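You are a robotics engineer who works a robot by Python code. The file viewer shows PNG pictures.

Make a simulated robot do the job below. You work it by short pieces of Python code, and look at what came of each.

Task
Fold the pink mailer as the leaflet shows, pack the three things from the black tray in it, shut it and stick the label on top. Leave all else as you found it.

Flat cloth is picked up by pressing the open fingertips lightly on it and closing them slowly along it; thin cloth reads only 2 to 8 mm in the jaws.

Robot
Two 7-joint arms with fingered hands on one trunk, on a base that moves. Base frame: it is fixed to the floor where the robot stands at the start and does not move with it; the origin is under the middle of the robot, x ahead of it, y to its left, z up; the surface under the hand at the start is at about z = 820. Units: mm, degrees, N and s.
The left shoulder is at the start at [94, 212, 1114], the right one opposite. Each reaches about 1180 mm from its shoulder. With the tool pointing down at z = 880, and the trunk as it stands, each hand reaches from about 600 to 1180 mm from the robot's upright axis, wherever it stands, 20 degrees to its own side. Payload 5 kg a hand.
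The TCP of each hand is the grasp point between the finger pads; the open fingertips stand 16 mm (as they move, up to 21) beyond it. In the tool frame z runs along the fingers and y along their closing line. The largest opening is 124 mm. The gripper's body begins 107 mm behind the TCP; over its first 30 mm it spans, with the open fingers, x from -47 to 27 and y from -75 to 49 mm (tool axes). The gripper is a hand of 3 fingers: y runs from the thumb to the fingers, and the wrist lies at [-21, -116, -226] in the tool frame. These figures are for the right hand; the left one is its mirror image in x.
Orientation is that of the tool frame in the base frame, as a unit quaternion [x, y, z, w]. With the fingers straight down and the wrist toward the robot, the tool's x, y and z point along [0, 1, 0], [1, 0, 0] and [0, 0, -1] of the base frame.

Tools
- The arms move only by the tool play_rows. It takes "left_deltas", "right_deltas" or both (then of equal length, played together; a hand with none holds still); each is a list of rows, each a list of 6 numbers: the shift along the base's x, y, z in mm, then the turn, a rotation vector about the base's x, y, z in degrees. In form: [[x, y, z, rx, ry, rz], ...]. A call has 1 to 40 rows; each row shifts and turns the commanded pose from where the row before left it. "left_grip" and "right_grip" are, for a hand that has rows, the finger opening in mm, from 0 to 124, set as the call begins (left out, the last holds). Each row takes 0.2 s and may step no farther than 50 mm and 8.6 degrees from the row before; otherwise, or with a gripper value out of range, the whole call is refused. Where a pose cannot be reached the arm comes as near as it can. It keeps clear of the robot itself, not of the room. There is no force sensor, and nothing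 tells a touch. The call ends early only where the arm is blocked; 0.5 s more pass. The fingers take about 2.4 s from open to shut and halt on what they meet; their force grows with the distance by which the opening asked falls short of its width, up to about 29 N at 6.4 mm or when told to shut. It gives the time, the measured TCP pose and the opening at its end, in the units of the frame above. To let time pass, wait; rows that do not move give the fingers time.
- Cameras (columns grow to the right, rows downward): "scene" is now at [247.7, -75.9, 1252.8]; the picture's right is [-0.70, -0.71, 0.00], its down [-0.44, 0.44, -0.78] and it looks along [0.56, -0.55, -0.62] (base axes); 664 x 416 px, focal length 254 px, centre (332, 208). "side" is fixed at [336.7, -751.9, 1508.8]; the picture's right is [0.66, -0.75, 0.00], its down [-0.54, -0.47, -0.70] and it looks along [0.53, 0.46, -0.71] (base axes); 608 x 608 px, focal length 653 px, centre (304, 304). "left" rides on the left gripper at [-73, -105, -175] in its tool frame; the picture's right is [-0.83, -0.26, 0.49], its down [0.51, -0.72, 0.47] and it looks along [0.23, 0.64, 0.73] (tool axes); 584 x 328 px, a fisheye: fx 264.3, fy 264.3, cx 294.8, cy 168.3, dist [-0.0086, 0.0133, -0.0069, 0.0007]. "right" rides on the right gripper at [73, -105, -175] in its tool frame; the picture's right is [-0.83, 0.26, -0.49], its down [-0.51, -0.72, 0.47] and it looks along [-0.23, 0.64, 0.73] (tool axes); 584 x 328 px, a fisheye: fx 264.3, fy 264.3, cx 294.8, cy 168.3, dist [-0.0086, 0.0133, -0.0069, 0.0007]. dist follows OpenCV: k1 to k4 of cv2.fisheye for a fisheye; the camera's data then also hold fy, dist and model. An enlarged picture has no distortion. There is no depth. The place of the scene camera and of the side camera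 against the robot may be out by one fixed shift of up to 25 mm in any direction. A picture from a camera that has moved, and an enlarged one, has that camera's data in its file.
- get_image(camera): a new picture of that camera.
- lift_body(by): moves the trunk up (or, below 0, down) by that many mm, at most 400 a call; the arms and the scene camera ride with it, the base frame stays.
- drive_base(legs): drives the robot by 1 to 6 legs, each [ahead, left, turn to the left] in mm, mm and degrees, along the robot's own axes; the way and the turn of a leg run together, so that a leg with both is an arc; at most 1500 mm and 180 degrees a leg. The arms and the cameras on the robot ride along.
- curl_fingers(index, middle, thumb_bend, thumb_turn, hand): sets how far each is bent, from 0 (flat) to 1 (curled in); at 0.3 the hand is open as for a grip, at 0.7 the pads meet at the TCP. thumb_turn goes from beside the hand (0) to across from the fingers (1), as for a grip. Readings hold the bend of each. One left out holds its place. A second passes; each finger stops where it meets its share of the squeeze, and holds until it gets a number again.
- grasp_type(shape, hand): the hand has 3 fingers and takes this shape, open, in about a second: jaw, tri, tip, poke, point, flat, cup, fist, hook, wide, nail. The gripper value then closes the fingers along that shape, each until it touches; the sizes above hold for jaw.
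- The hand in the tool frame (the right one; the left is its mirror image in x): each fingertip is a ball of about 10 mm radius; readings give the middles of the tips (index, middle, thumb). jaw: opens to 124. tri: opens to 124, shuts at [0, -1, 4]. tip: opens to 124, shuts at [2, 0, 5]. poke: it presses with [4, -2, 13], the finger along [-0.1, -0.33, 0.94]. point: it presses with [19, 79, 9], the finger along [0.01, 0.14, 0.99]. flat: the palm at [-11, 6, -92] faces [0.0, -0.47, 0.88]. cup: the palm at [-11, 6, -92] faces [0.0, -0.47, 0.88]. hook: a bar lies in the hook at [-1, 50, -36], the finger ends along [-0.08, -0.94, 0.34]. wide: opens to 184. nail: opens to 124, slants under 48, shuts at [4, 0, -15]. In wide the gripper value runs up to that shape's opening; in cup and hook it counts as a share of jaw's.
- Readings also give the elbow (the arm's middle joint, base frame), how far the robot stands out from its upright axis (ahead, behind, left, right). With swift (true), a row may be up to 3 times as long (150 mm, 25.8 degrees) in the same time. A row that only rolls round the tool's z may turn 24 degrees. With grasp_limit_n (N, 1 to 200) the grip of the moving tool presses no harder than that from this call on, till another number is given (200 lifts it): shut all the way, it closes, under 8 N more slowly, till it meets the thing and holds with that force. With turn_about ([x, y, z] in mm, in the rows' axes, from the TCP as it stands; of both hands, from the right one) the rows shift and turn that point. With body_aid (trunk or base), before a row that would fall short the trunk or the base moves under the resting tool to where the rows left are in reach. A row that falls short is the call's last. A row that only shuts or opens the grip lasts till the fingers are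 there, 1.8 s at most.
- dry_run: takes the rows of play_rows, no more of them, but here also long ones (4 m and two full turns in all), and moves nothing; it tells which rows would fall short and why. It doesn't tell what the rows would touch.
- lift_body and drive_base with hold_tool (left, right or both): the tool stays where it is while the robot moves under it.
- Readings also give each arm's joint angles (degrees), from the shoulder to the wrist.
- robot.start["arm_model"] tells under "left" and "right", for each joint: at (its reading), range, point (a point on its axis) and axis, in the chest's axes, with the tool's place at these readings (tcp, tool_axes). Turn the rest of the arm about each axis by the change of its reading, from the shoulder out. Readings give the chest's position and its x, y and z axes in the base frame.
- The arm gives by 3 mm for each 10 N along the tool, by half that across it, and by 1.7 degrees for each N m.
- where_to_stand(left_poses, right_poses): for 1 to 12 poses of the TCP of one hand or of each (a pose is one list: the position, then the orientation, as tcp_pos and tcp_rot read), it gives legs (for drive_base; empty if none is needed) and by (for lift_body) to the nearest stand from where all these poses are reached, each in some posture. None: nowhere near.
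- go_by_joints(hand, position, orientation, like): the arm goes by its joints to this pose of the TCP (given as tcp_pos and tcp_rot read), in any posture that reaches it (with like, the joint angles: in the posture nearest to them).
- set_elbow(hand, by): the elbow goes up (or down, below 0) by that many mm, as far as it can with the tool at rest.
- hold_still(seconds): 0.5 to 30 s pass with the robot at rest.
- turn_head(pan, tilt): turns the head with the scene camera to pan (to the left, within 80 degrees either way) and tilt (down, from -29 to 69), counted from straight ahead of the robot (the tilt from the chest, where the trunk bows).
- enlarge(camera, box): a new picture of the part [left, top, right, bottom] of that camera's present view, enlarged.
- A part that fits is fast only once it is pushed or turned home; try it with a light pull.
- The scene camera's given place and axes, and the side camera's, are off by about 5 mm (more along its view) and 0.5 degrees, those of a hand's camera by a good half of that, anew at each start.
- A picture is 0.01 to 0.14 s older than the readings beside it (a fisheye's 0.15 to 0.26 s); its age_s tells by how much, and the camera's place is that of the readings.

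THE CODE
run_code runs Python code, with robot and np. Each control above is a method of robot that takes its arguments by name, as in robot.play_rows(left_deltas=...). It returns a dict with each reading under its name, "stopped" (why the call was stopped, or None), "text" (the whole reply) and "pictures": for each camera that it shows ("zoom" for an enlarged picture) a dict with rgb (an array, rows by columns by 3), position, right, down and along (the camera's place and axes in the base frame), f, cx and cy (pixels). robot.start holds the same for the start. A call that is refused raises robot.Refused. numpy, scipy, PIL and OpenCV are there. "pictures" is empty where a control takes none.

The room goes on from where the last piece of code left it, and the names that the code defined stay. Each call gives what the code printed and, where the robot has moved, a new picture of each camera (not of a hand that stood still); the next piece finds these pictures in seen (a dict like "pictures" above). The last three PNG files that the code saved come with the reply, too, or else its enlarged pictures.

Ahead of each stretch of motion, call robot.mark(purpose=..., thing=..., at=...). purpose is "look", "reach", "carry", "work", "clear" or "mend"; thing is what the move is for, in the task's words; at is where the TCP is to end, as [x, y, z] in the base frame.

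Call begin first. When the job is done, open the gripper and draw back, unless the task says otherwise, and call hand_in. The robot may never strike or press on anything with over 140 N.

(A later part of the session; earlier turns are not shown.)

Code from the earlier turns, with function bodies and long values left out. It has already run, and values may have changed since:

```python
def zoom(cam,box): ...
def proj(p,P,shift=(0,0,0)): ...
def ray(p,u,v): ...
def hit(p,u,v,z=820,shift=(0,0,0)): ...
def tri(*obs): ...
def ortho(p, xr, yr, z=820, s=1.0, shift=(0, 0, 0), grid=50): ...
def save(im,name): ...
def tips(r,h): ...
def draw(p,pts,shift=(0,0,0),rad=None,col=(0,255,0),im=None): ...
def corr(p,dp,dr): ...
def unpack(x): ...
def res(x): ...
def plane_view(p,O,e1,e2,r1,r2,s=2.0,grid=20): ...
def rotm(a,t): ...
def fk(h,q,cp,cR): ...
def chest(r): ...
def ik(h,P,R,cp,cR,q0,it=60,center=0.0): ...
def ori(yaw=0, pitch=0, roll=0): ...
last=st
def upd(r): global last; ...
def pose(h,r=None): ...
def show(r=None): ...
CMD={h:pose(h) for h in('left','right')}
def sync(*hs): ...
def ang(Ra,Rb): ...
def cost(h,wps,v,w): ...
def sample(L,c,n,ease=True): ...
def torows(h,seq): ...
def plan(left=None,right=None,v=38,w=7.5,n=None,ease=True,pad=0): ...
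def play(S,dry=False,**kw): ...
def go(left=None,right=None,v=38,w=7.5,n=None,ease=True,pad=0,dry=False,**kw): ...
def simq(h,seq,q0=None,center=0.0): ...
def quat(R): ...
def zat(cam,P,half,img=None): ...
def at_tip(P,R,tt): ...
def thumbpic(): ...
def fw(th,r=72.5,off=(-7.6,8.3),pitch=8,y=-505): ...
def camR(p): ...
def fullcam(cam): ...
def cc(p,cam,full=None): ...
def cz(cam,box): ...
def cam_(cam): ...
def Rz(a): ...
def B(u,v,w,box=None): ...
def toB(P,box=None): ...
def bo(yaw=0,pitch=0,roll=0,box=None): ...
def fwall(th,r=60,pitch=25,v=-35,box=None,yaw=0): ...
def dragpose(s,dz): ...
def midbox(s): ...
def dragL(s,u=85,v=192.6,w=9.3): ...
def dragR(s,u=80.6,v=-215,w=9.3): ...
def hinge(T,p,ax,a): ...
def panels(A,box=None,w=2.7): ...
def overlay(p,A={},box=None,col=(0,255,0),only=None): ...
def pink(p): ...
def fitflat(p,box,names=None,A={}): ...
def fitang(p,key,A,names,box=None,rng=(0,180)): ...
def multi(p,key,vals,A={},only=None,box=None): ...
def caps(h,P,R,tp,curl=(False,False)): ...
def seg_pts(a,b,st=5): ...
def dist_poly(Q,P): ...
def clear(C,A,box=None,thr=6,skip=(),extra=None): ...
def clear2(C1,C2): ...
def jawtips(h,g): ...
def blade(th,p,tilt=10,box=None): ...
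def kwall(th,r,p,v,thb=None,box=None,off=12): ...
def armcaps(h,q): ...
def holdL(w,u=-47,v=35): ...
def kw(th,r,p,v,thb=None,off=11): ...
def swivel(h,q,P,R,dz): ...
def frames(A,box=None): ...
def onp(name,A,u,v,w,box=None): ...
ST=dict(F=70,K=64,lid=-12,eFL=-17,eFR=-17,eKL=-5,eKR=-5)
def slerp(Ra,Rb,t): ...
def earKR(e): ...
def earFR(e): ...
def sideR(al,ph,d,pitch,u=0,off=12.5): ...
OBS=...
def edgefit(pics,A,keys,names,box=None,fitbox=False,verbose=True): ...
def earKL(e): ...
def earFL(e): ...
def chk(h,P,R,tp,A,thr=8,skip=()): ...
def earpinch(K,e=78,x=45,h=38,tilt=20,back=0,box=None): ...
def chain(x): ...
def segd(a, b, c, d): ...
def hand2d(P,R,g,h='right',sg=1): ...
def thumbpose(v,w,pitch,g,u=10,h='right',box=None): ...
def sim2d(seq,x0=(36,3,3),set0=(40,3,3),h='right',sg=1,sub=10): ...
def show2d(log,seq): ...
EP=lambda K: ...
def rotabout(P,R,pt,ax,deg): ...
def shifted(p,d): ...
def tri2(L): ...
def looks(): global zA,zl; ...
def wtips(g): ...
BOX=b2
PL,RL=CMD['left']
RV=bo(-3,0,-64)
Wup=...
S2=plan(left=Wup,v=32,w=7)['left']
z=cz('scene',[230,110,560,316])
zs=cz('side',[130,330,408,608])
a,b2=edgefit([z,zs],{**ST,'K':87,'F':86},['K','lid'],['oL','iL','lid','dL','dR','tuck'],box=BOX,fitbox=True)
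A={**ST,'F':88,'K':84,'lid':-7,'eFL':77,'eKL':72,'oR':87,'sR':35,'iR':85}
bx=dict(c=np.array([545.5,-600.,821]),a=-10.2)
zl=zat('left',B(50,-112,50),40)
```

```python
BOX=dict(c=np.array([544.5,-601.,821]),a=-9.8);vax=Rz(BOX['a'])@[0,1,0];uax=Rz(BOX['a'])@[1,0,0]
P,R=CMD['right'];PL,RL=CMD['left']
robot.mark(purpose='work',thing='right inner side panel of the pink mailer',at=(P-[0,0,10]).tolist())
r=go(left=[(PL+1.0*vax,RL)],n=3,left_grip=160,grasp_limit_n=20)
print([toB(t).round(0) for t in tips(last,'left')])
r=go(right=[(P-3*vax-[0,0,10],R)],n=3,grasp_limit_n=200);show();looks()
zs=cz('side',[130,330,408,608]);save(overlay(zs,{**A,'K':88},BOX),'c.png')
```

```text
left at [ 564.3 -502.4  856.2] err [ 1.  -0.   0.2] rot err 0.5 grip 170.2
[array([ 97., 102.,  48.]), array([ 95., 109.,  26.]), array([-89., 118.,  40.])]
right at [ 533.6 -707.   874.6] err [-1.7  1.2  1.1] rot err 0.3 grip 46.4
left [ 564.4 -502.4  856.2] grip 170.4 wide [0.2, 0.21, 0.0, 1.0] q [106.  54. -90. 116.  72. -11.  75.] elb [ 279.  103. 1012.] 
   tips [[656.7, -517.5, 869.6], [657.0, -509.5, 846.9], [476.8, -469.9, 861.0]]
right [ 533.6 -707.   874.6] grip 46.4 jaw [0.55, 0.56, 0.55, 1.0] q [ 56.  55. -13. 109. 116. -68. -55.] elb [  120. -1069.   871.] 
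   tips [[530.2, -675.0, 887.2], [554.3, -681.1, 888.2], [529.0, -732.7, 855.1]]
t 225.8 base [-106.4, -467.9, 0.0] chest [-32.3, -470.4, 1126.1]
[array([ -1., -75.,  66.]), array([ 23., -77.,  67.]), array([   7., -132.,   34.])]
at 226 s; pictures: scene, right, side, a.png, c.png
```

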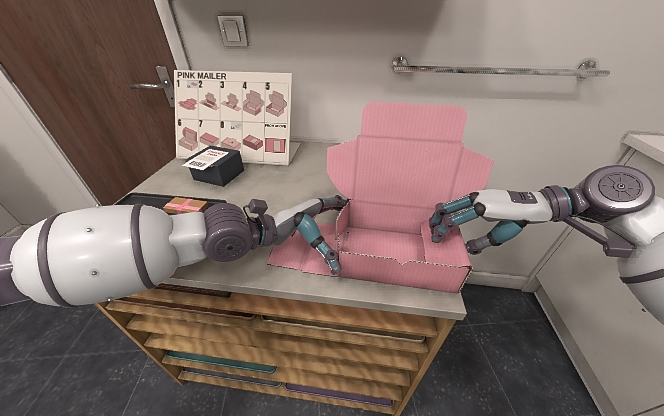

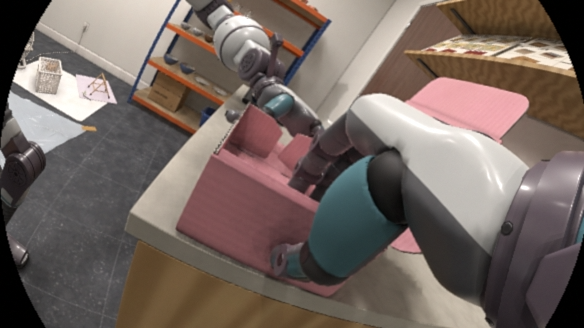

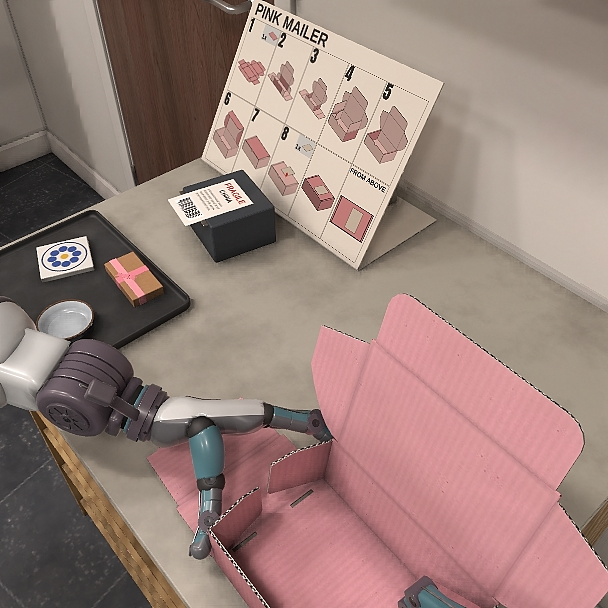

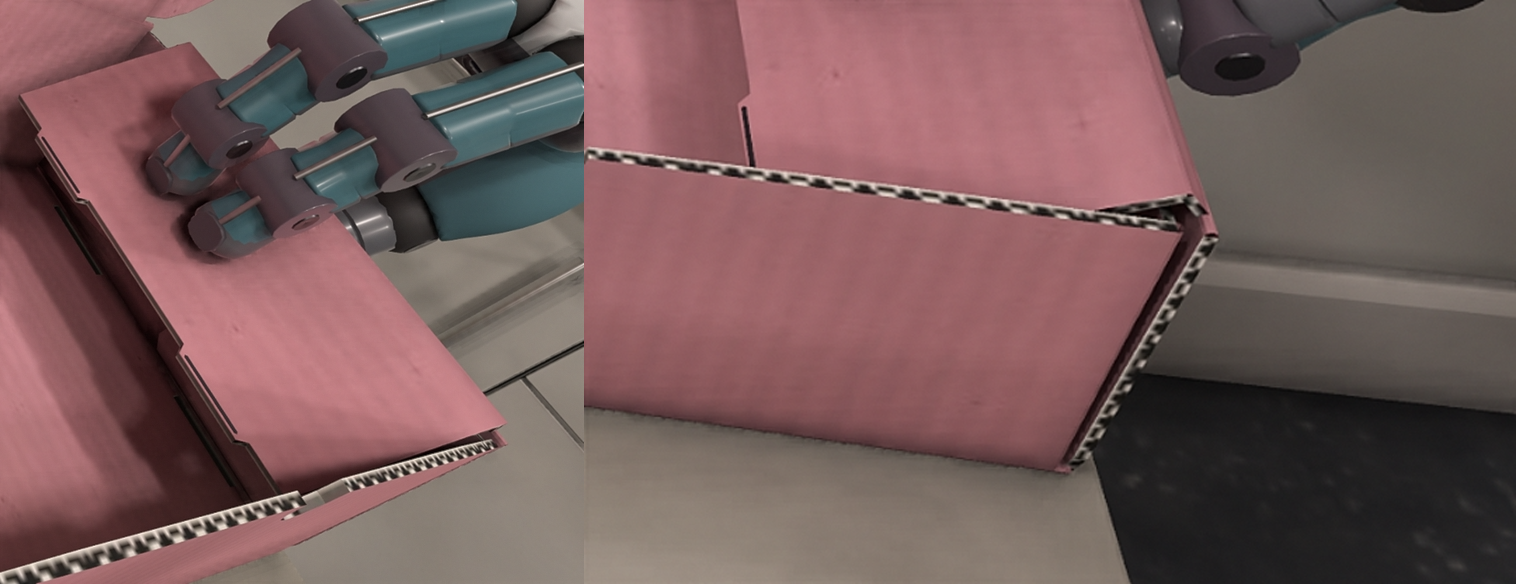

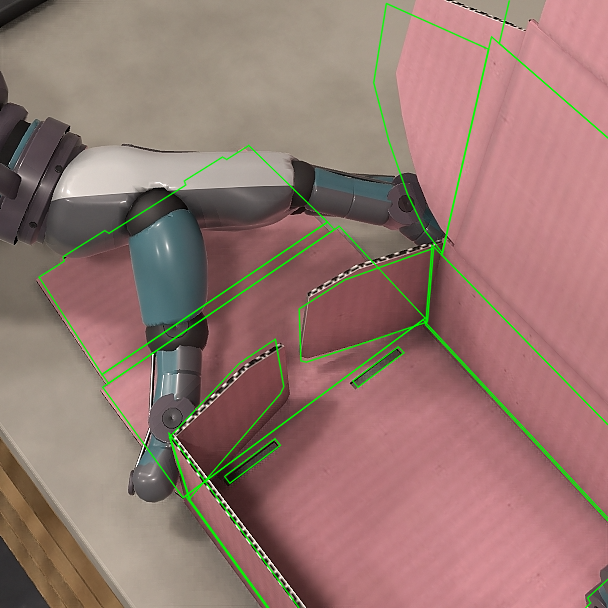

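```python
def tp2(v,w,p,g,u=8): 
    return thumbpose(v,w,p,g,u=u)
print(toB(CMD['right'][0]+CMD['right'][1]@np.array(jawtips('right',46)[2])))
r=play({'right':[tp2(-133.5,35,24,36),tp2(-133.5,37,17,26)]},right_grip=26);show();looks()
```

```text
[   8.4 -134.3   31.6]
right at [ 531.  -711.3  871.2] err [-2.4  1.1  2.4] rot err 0.7 grip 40.1
left [ 565.7 -502.3  855.7] grip 170.1 wide [0.21, 0.21, 0.0, 1.0] q [106.  54. -90. 116.  72. -11.  75.] elb [ 279.  108. 1010.] 
   tips [[656.4, -517.1, 868.8], [658.3, -509.3, 846.5], [478.1, -470.2, 860.5]]
right [ 531.  -711.3  871.2] grip 40.1 jaw [0.57, 0.57, 0.58, 1.0] q [ 66.  57. -22. 111. 107. -74. -47.] elb [  151. -1079.   903.] 
   tips [[526.9, -681.8, 874.8], [550.5, -685.0, 876.3], [525.7, -736.4, 861.0]]
t 226.8 base [-106.5, -467.9, 0.0] chest [-32.2, -470.6, 1126.1]
[array([ -4., -83.,  54.]), array([ 20., -82.,  55.]), array([   5., -137.,   40.])]
at 227 s; pictures: scene, right, side, a.png
```

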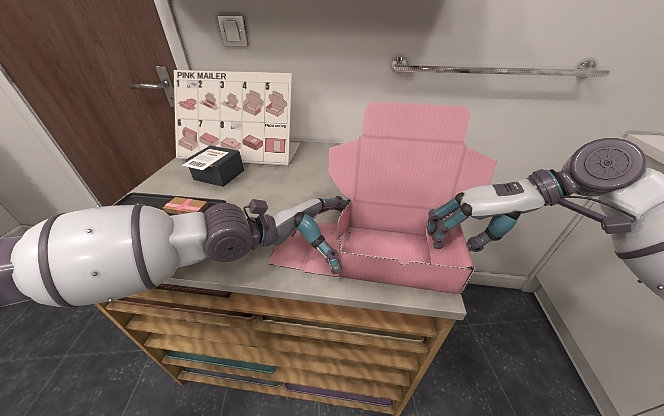

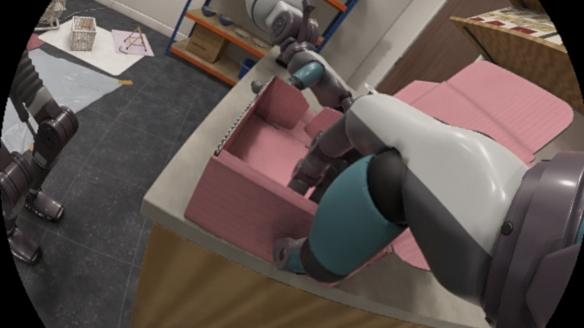

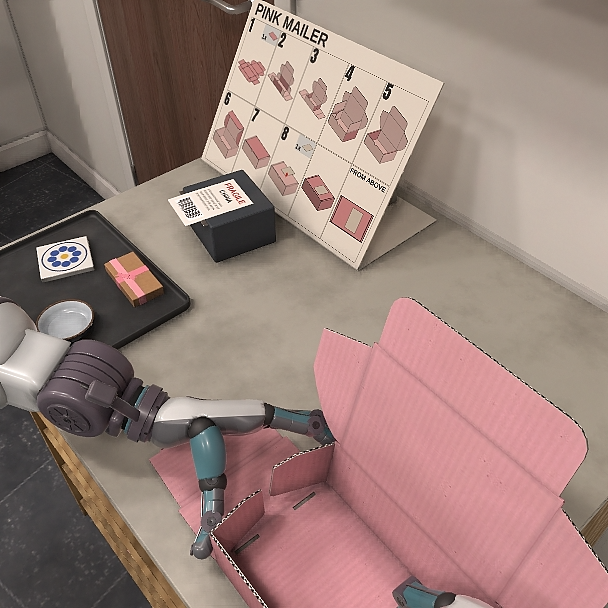

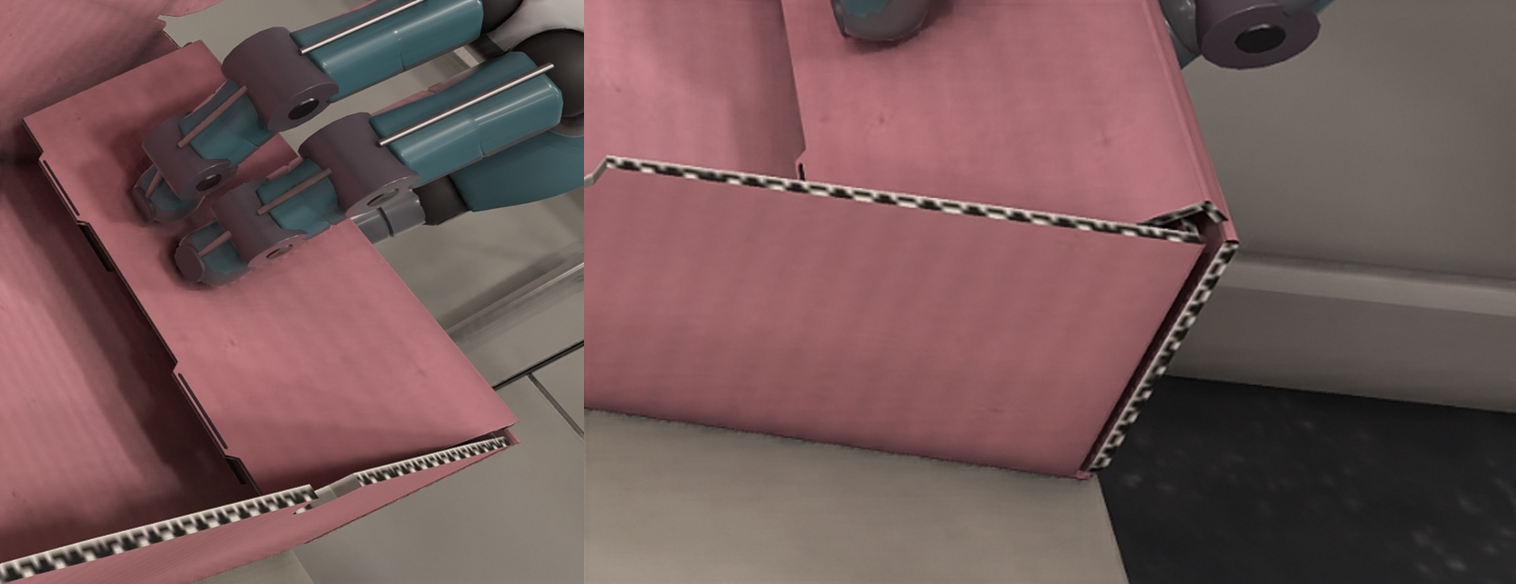

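```python
Pp=(B(8,-114.5,43),bo(90,10));Pq=(B(8,-116,39),bo(90,4))
r=play({'right':[Pp,Pq,Pq,Pq]},right_grip=0);show();looks()
```

```text
right at [ 531.5 -713.4  868.6] err [-1.1  3.3  8.6] rot err 1.0 grip 33.3
left [ 563.7 -501.6  855.4] grip 164.2 wide [0.23, 0.23, 0.0, 1.0] q [106.  54. -90. 116.  72. -11.  75.] elb [ 277.  106. 1011.] 
   tips [[649.8, -518.0, 866.0], [652.4, -509.1, 845.0], [478.8, -473.5, 859.0]]
right [ 531.5 -713.4  868.6] grip 33.3 jaw [0.61, 0.59, 0.61, 1.0] q [ 74.  57. -29. 112.  99. -80. -40.] elb [  179. -1074.   928.] 
   tips [[526.6, -687.3, 866.4], [550.8, -689.4, 866.9], [527.0, -735.8, 863.6]]
t 228.5 base [-106.4, -467.9, 0.0] chest [-34.5, -470.1, 1128.1]
[array([ -3., -88.,  45.]), array([ 21., -86.,  46.]), array([   6., -136.,   43.])]
at 228 s; pictures: scene, right, left, side, a.png
```

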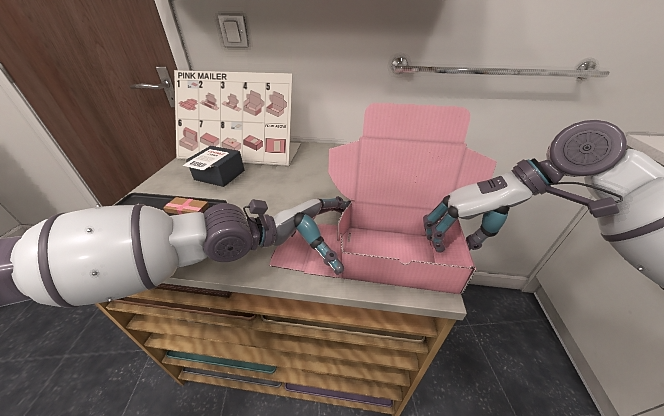

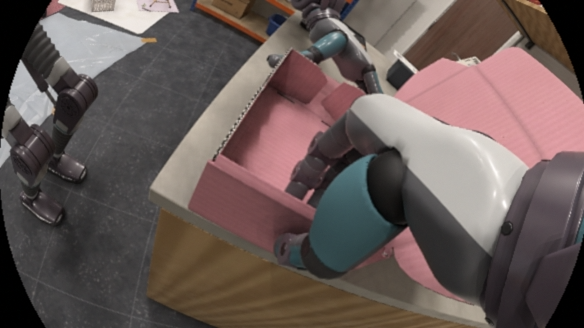

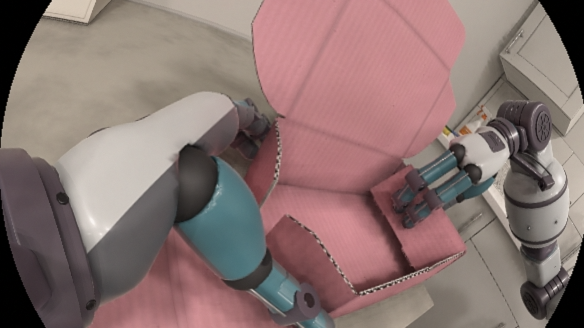

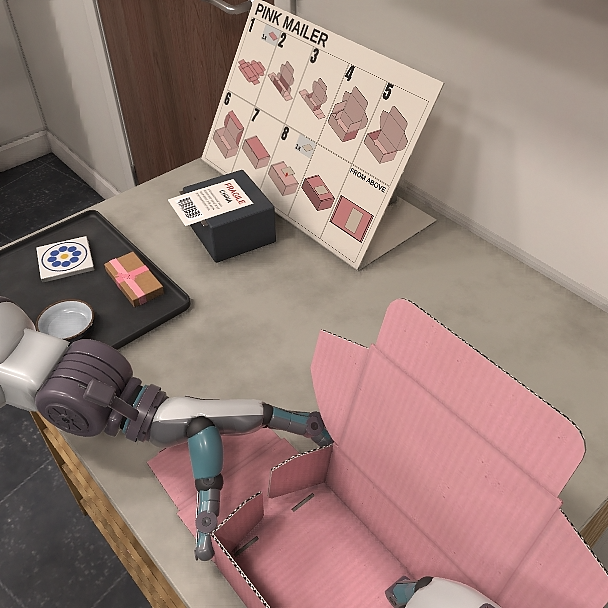

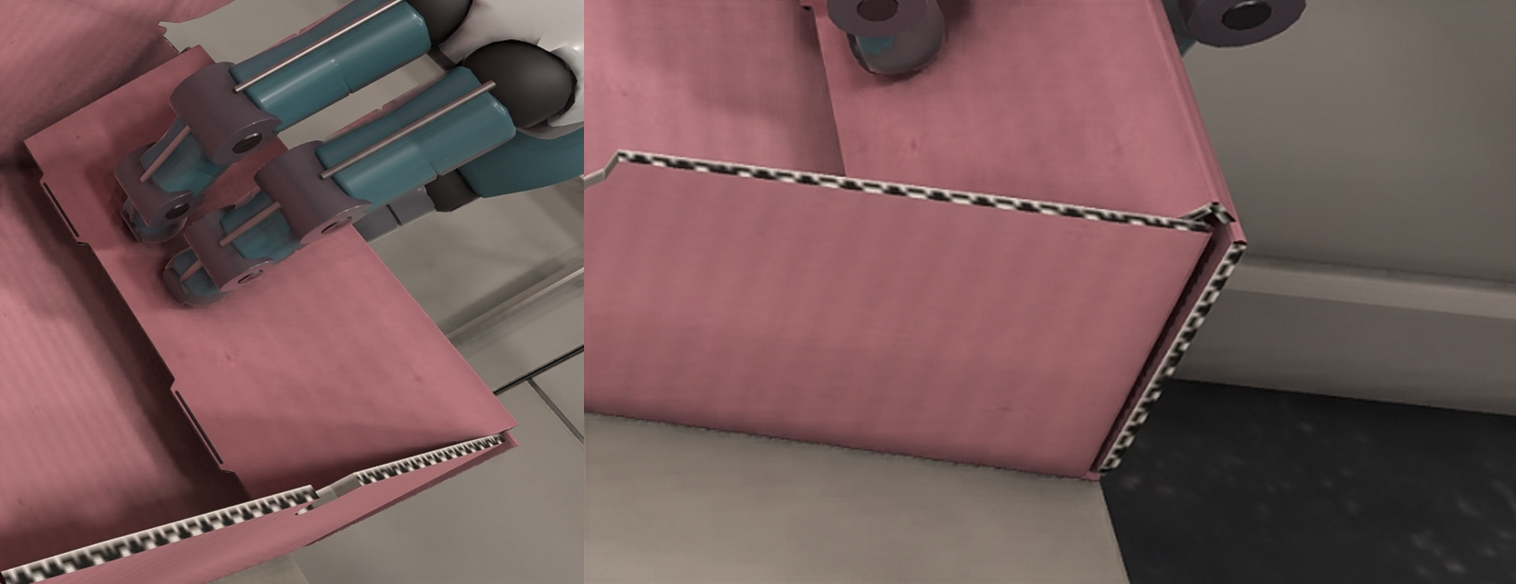

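```python
z1=zat('scene',B(-76,-118,76),9);z2=zat('right',B(-76,-118,74),16);z3=zat('left',B(72,-116,76),14);z4=zat('left',B(-72,-116,74),14)
save(z1['rgb'],'a.png');save(z2['rgb'],'b.png');save(np.hstack([z3['rgb'],z4['rgb']]),'c.png')
```

```text
at 228 s; pictures: a.png, b.png, c.png
```

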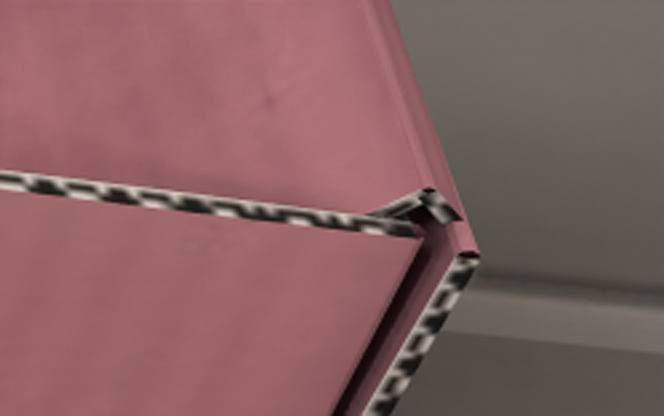

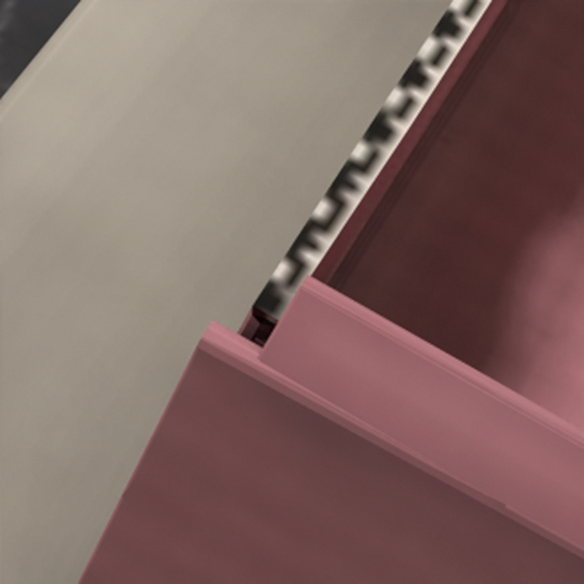

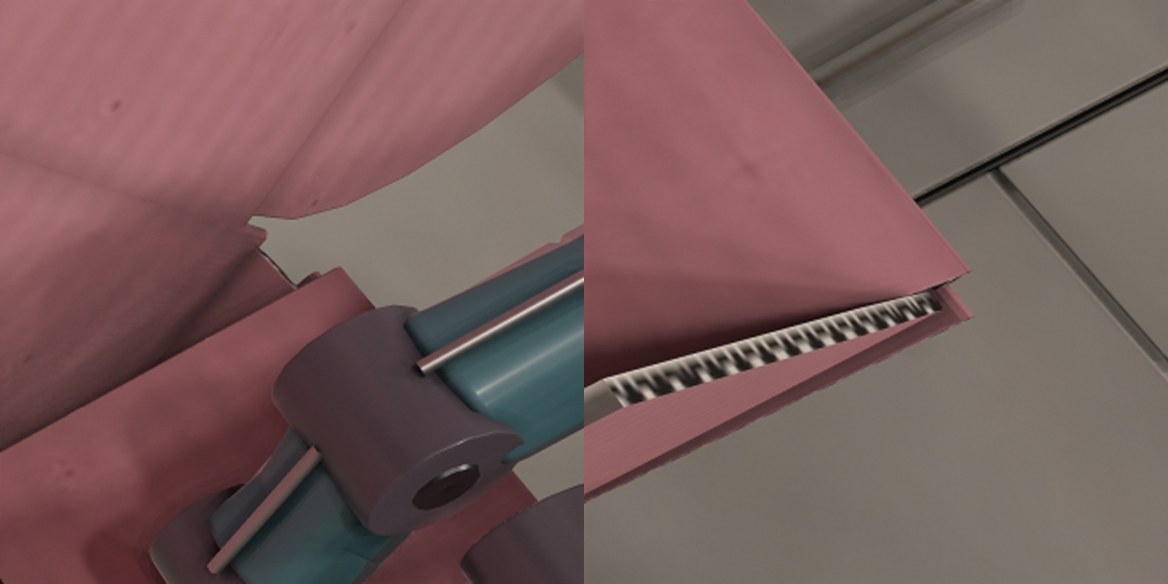

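```python
z=cz('scene',[230,110,560,316]);zs=cz('side',[130,330,408,608])
bx=dict(c=np.array([543.,-605.5,821]),a=-9.3)
A={**ST,'F':90.5,'K':85,'lid':-7,'eFL':77,'eKL':72,'oR':89,'sR':40,'iR':108,'eFR':90,'eKR':90}
save(np.hstack([zs['rgb'],overlay(zs,A,bx)]),'c.png');save(overlay(z,A,bx),'b.png')
zl=zat('left',B(0,-100,40),62);save(np.hstack([zl['rgb'],overlay(zl,A,bx,only=['iR','sR','floor','F','K'])]),'a.png')
```

```text
at 228 s; pictures: c.png, b.png, a.png
```

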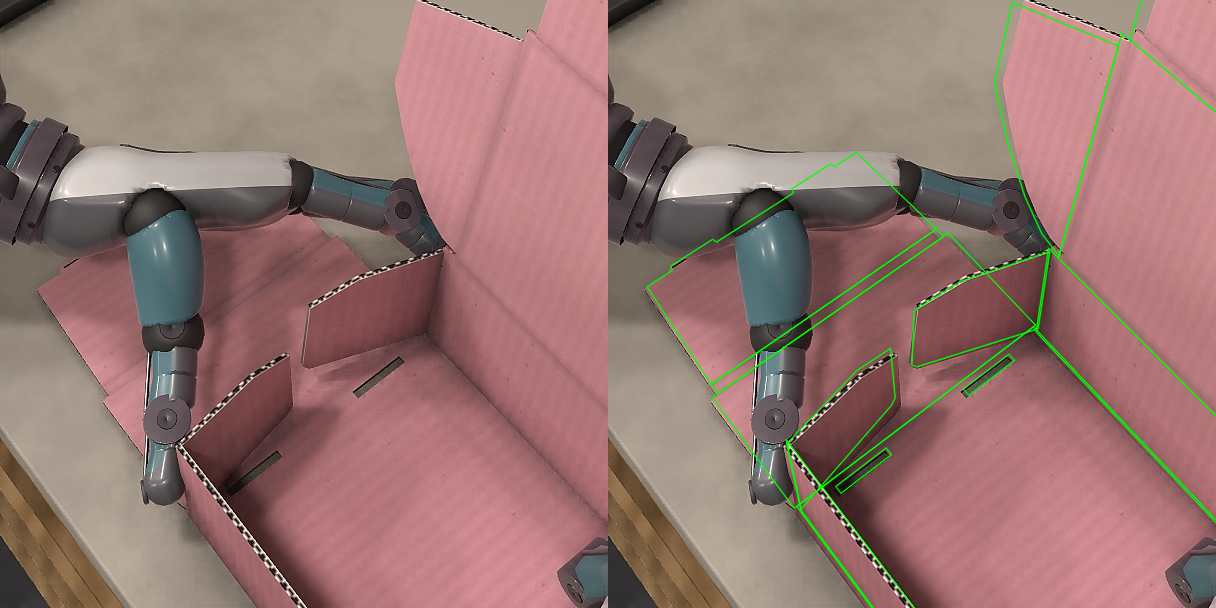

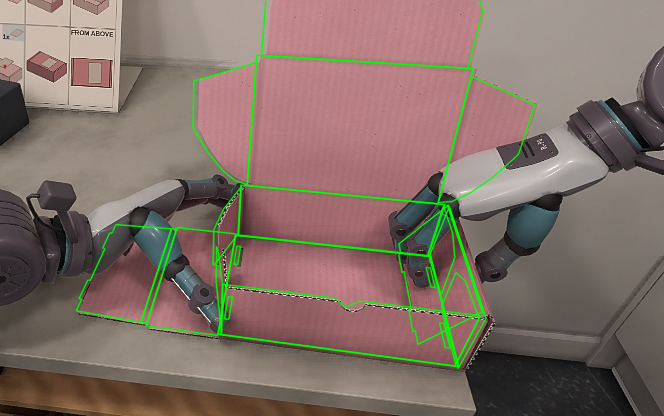

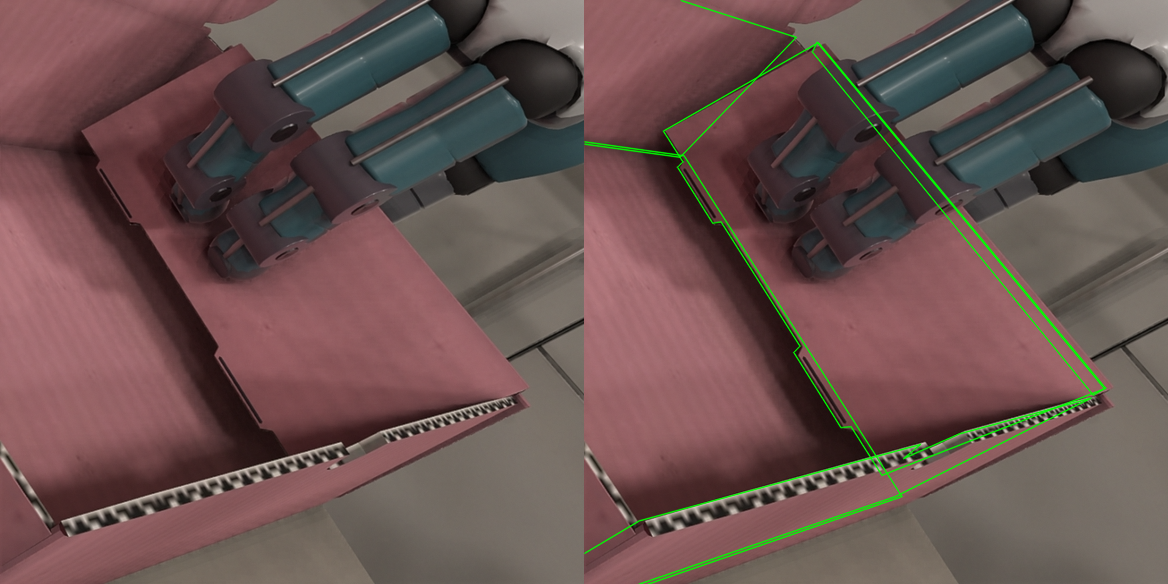

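```python
BOX=bx;ST.update(A);vax=Rz(BOX['a'])@[0,1,0];uax=Rz(BOX['a'])@[1,0,0]
P,R=CMD['right']
robot.mark(purpose='mend',thing='back wall of the pink mailer',at=pose('left')[0].tolist())
r=go(right=[(P+[0,2.5,7],R)],n=2,right_grip=36)
print(last['left_fingertips'],last['left_bend'])
r=upd(robot.curl_fingers(index=0.255,middle=0.255,hand='left'));show();print(last['left_fingertips'])
print([toB(t).round(0) for t in tips(last,'left')],[toB(t).round(0) for t in tips(last,'right')])
zs=cz('side',[130,330,408,608]);save(np.hstack([zs['rgb'],overlay(zs,{**ST,'K':89},BOX)]),'c.png');looks()
```

```text
right at [ 531.3 -713.   868.8] err [-1.3  1.2  1.8] rot err 0.5 grip 36.5
[[-9.5, 85.4, -6.4], [15.2, 85.5, -3.6], [0.6, -86.5, -7.8]] [0.24, 0.24, 0.0, 1.0]
left [ 565.5 -501.7  855.7] grip 149.7 fingers [0.28, 0.25, 0.0, 1.0] q [105.  54. -90. 116.  71. -11.  75.] elb [ 278.  105. 1012.] 
   tips [[639.1, -522.7, 860.9], [645.8, -517.0, 840.7], [483.0, -474.5, 858.3]]
right [ 531.1 -713.4  868.6] grip 34.6 jaw [0.59, 0.59, 0.6, 1.0] q [ 75.  57. -30. 112.  98. -81. -39.] elb [  186. -1074.   922.] 
   tips [[526.7, -685.8, 865.2], [550.2, -687.8, 867.2], [527.5, -738.8, 863.8]]
t 230.8 base [-106.4, -467.9, 0.0] chest [-33.0, -467.8, 1127.7]
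[[-5.9, 76.5, 0.9], [15.4, 81.6, 3.2], [0.6, -86.5, -7.8]]
[array([81., 97., 40.]), array([ 87., 104.,  20.]), array([-80., 120.,  37.])] [array([ -3., -82.,  44.]), array([ 20., -80.,  46.]), array([   6., -134.,   43.])]
[array([ -3., -82.,  44.]), array([ 20., -80.,  46.]), array([   6., -134.,   43.])]
at 231 s; pictures: scene, left, side, c.png, a.png
```

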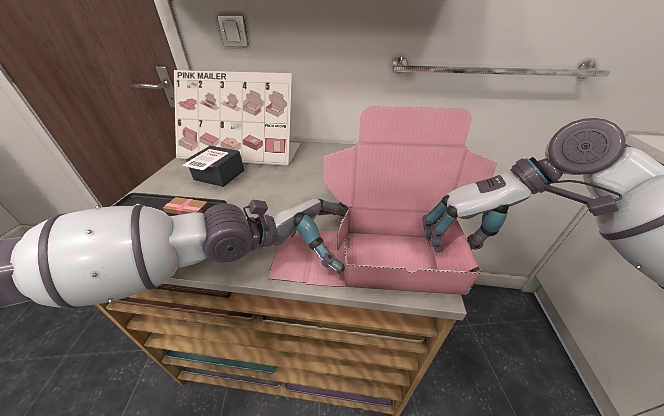

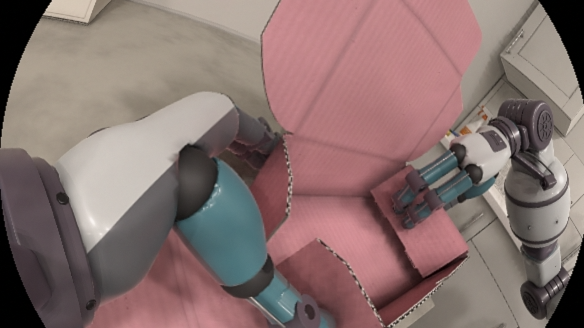

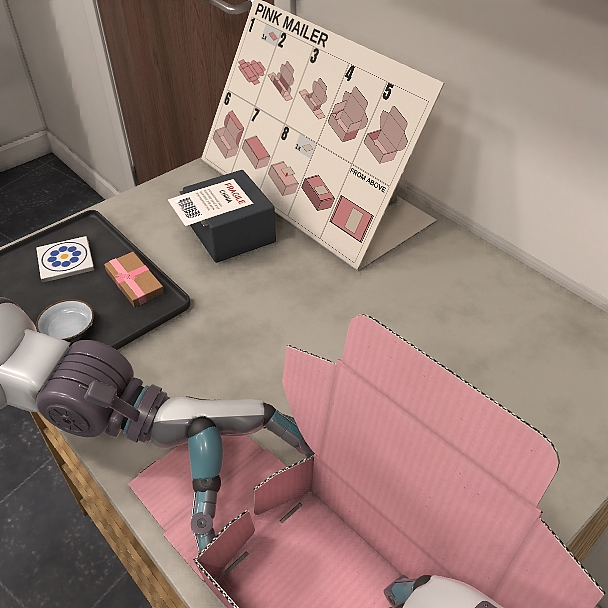

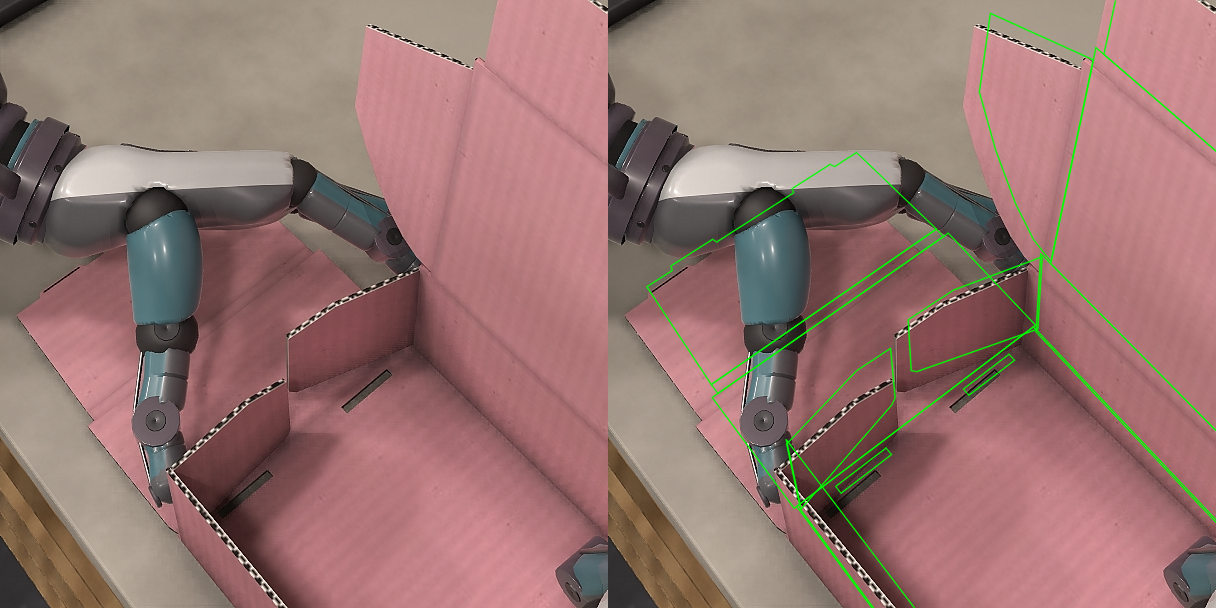

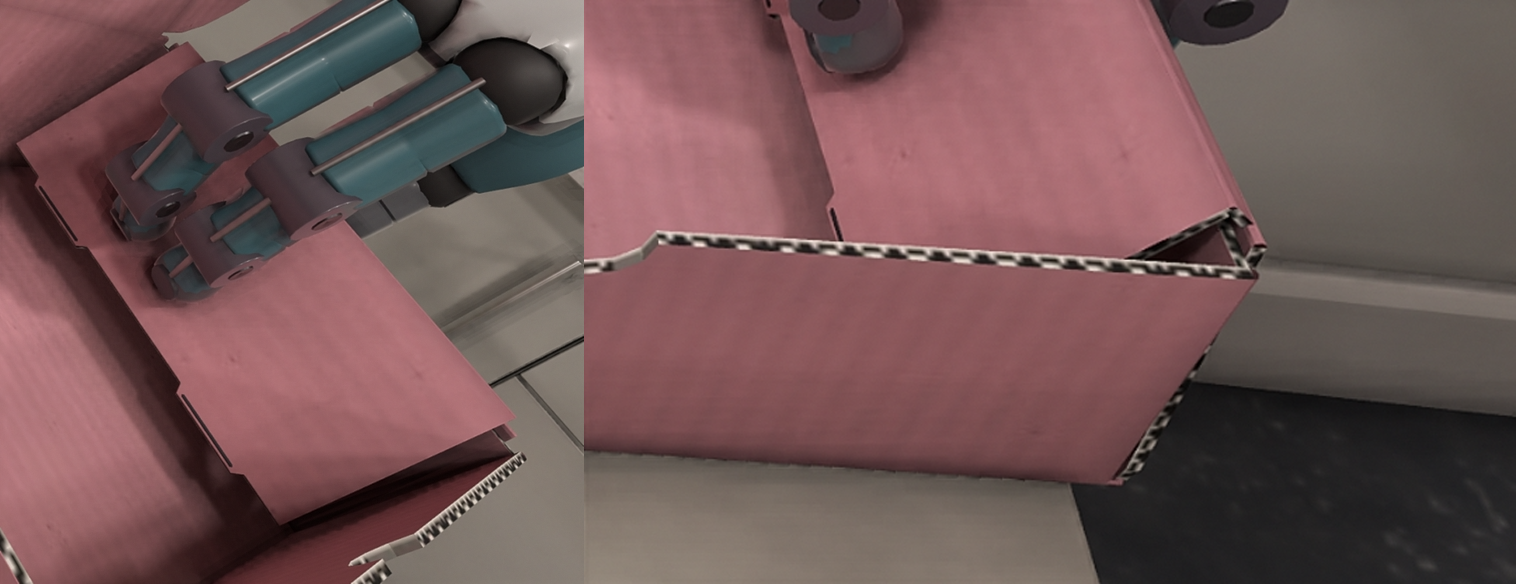

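```python
z=cz('scene',[230,110,560,316]);zs=cz('side',[130,330,408,608])
def ptfit(obs,box):
    # obs: (pic,u_px,v_px,(u,v,w))
    from scipy.optimize import least_squares
    def f(x):
        b=dict(c=np.array([x[0],x[1],821]),a=x[2]);return np.concatenate([(hit(p,a_,b_,821+q[2])-B(*q,box=b))[:2] for p,a_,b_,q in obs])
    s=least_squares(f,[*box['c'][:2],box['a']]);print(s.x.round(1),s.fun.round(1));return dict(c=np.array([s.x[0],s.x[1],821]),a=s.x[2])
b1=ptfit([(zs,344,409,(25,111.2,2.7)),(zs,389,372,(56,111.2,2.7)),(zs,270,474,(-25,111.2,2.7)),(zs,413,345,(75.2,113.2,2.7)),(zs,17,316,(-71,272,2.7))],BOX)
b2=fitflat(z,b1,names=['oL','sL','iL'],A=ST)
A={**ST,'F':84,'K':87}
bx=dict(c=(b1['c']+b2['c'])/2,a=(b1['a']+b2['a'])/2)
save(overlay(zs,A,b1),'c.png');save(overlay(z,A,b2),'b.png');print(bx)
```

```text
[ 537.  -609.    -6.4] [-0.4  0.4 -0.4 -0.  -0.3 -0.5  0.4  0.7  0.6 -0.6]
fit [ 530.2 -610.8] -4.33 0.39
{'c': array([ 533.6, -609.9,  821. ]), 'a': np.float64(-5.386448778548793)}
at 231 s; pictures: c.png, b.png
```

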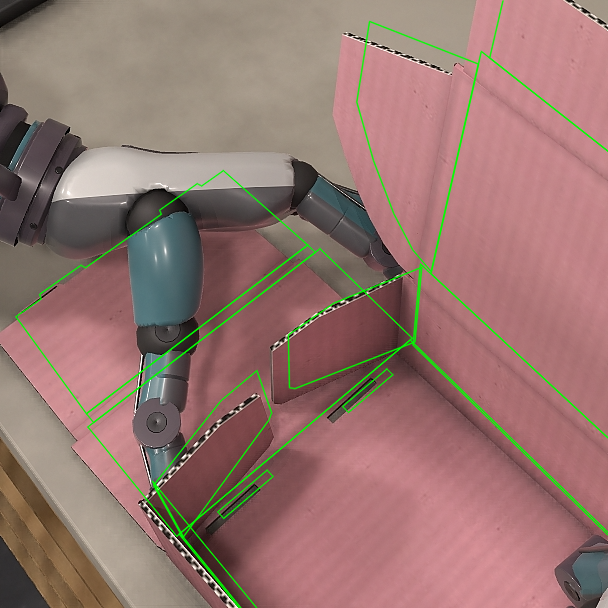

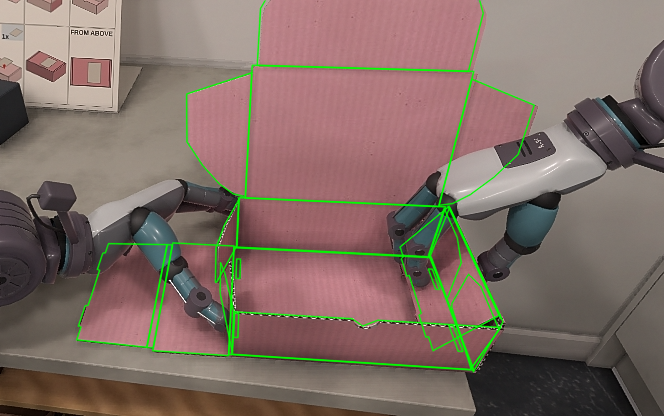

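```python
r=robot.get_image(camera='side');print([k for k in r.keys()])
if 'left_tcp_pos' in r: upd(r);show();print(last['left_fingertips'])
zs=cz('side',[110,350,368,608]);save(np.hstack([zs['rgb'],overlay(zs,A,b2)]),'c.png')
```

```text
['stopped', 'text', 'taken', 'pictures']
at 231 s; pictures: c.png
```

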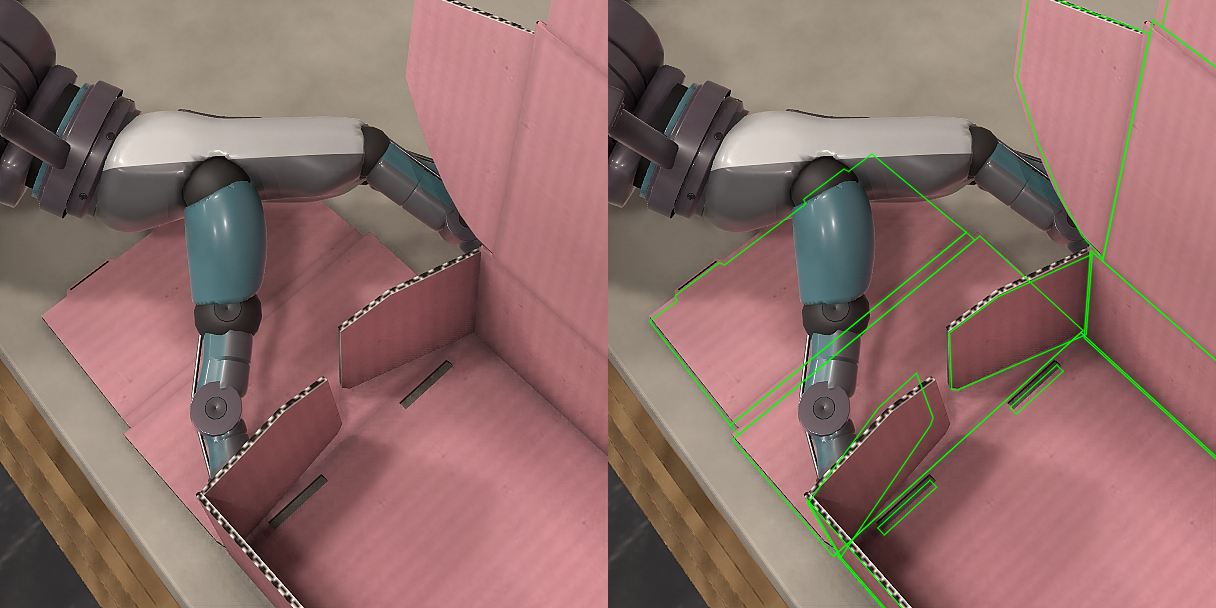

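```python
BOX=dict(c=np.array([530.2,-609.8,821]),a=-4.3);ST.update(F=84,K=86.5);vax=Rz(BOX['a'])@[0,1,0];uax=Rz(BOX['a'])@[1,0,0]
RV=bo(-2,0,-64);print(toB(CMD['left'][0]))
S=[CMD['left']]*2+plan(left=[(B(-4,112,35),RV)],n=6)['left']
sc=dict(CMD);CMD['left']=S[-1];S+=plan(left=[(B(-5,91,34),RV)],n=3)['left'];CMD.update(sc)
r=play({'left':S},left_grip=184,grasp_limit_n=10);show()
print([toB(t).round(0) for t in tips(last,'left')],[toB(t).round(0) for t in tips(last,'right')])
zs=cz('side',[110,350,368,608]);save(np.hstack([zs['rgb'],overlay(zs,ST,BOX)]),'c.png')
```

```text
[ 25.  109.6  35. ]
left at [ 532.3 -518.1  854.7] err [ 0.3  0.6 -0.3] rot err 0.4 grip 183.7
left [ 532.3 -518.1  854.7] grip 183.7 wide [0.14, 0.16, 0.0, 1.0] q [ 85.  52. -69. 124.  42. -26.  98.] elb [237. 101. 920.] 
   tips [[635.2, -516.0, 871.5], [635.9, -506.2, 849.5], [431.4, -488.1, 862.1]]
right [ 531.6 -712.5  868.2] grip 35.7 jaw [0.58, 0.57, 0.6, 1.0] q [ 75.  57. -29. 112.  98. -81. -39.] elb [  186. -1074.   922.] 
   tips [[527.3, -683.6, 864.5], [551.1, -684.9, 865.1], [527.4, -741.0, 862.0]]
t 234.8 base [-106.5, -467.9, 0.0] chest [-33.0, -467.6, 1127.7]
[array([ 98., 101.,  51.]), array([ 98., 111.,  28.]), array([-108.,  114.,   41.])] [array([  3., -74.,  44.]), array([ 26., -73.,  44.]), array([   7., -131.,   41.])]
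at 235 s; pictures: scene, left, side, c.png
```

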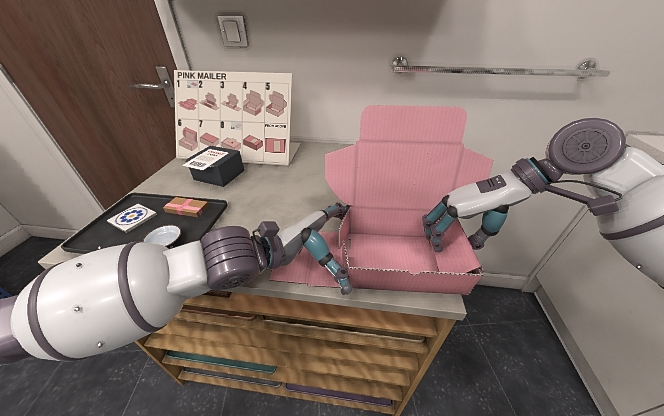

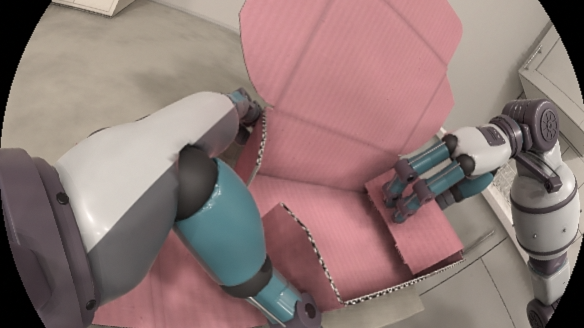

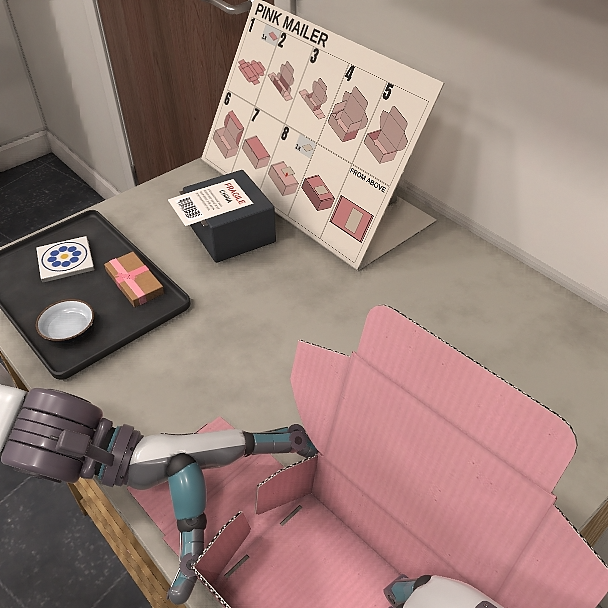

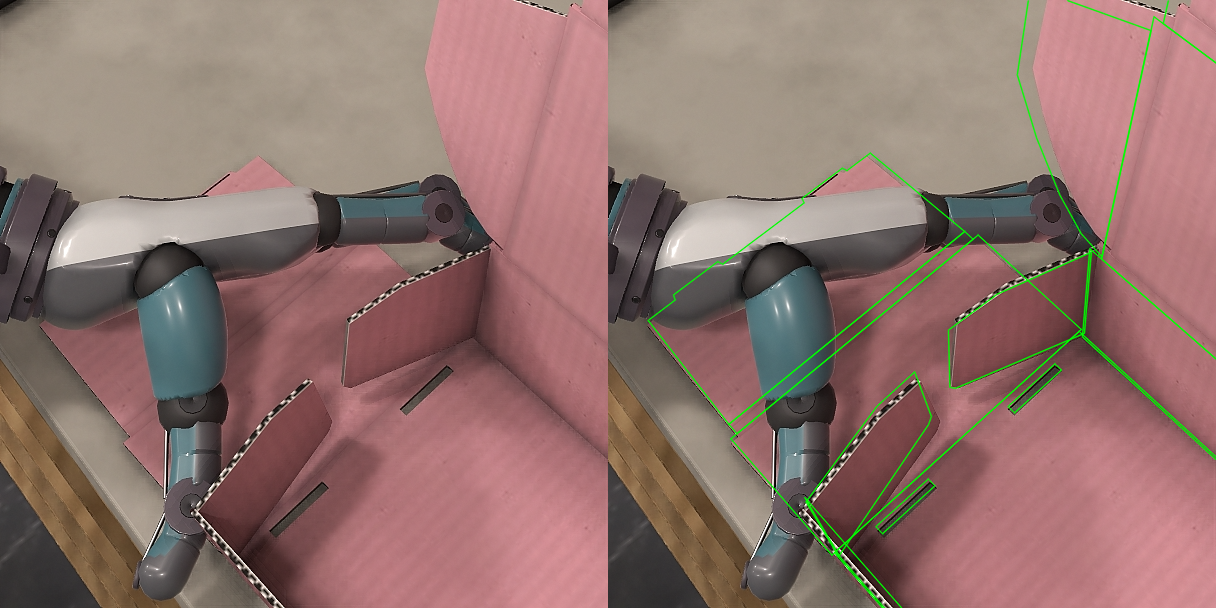

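```python
r=upd(robot.curl_fingers(thumb_bend=0.02,hand='left'));r=upd(robot.hold_still(seconds=0.5));show();print(last['left_fingertips'],(pose('left')[0]-CMD['left'][0]).round(1),(pose('right')[0]-CMD['right'][0]).round(1))
print([toB(t).round(0) for t in tips(last,'left')],[toB(t).round(0) for t in tips(last,'right')])
zs=cz('side',[110,350,368,608]);save(np.hstack([zs['rgb'],overlay(zs,{**ST,'F':90,'K':90},BOX)]),'c.png');looks()
```

```text
left [ 532.1 -518.3  855.2] grip 185.2 fingers [0.15, 0.16, 0.07, 1.0] q [ 86.  52. -69. 124.  42. -26.  98.] elb [240. 102. 923.] 
   tips [[634.3, -515.2, 870.5], [635.7, -506.3, 849.8], [436.0, -491.7, 853.5]]
right [ 531.6 -712.5  868.2] grip 35.7 jaw [0.58, 0.57, 0.6, 1.0] q [ 75.  57. -29. 112.  98. -81. -39.] elb [  186. -1074.   922.] 
   tips [[527.3, -683.6, 864.5], [551.1, -684.9, 865.1], [527.4, -741.0, 862.0]]
t 236.3 base [-106.4, -467.9, 0.0] chest [-33.1, -467.7, 1127.6]
[[-7.4, 101.2, -19.9], [15.1, 101.6, -19.0], [8.3, -98.5, -13.2]] [0.1 0.4 0.2] [-1.   1.7  1.2]
[array([ 97., 102.,  49.]), array([ 97., 111.,  29.]), array([-103.,  111.,   32.])] [array([  3., -74.,  44.]), array([ 26., -73.,  44.]), array([   7., -131.,   41.])]
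[array([  3., -74.,  44.]), array([ 26., -73.,  44.]), array([   7., -131.,   41.])]
at 236 s; pictures: scene, side, c.png, a.png
```

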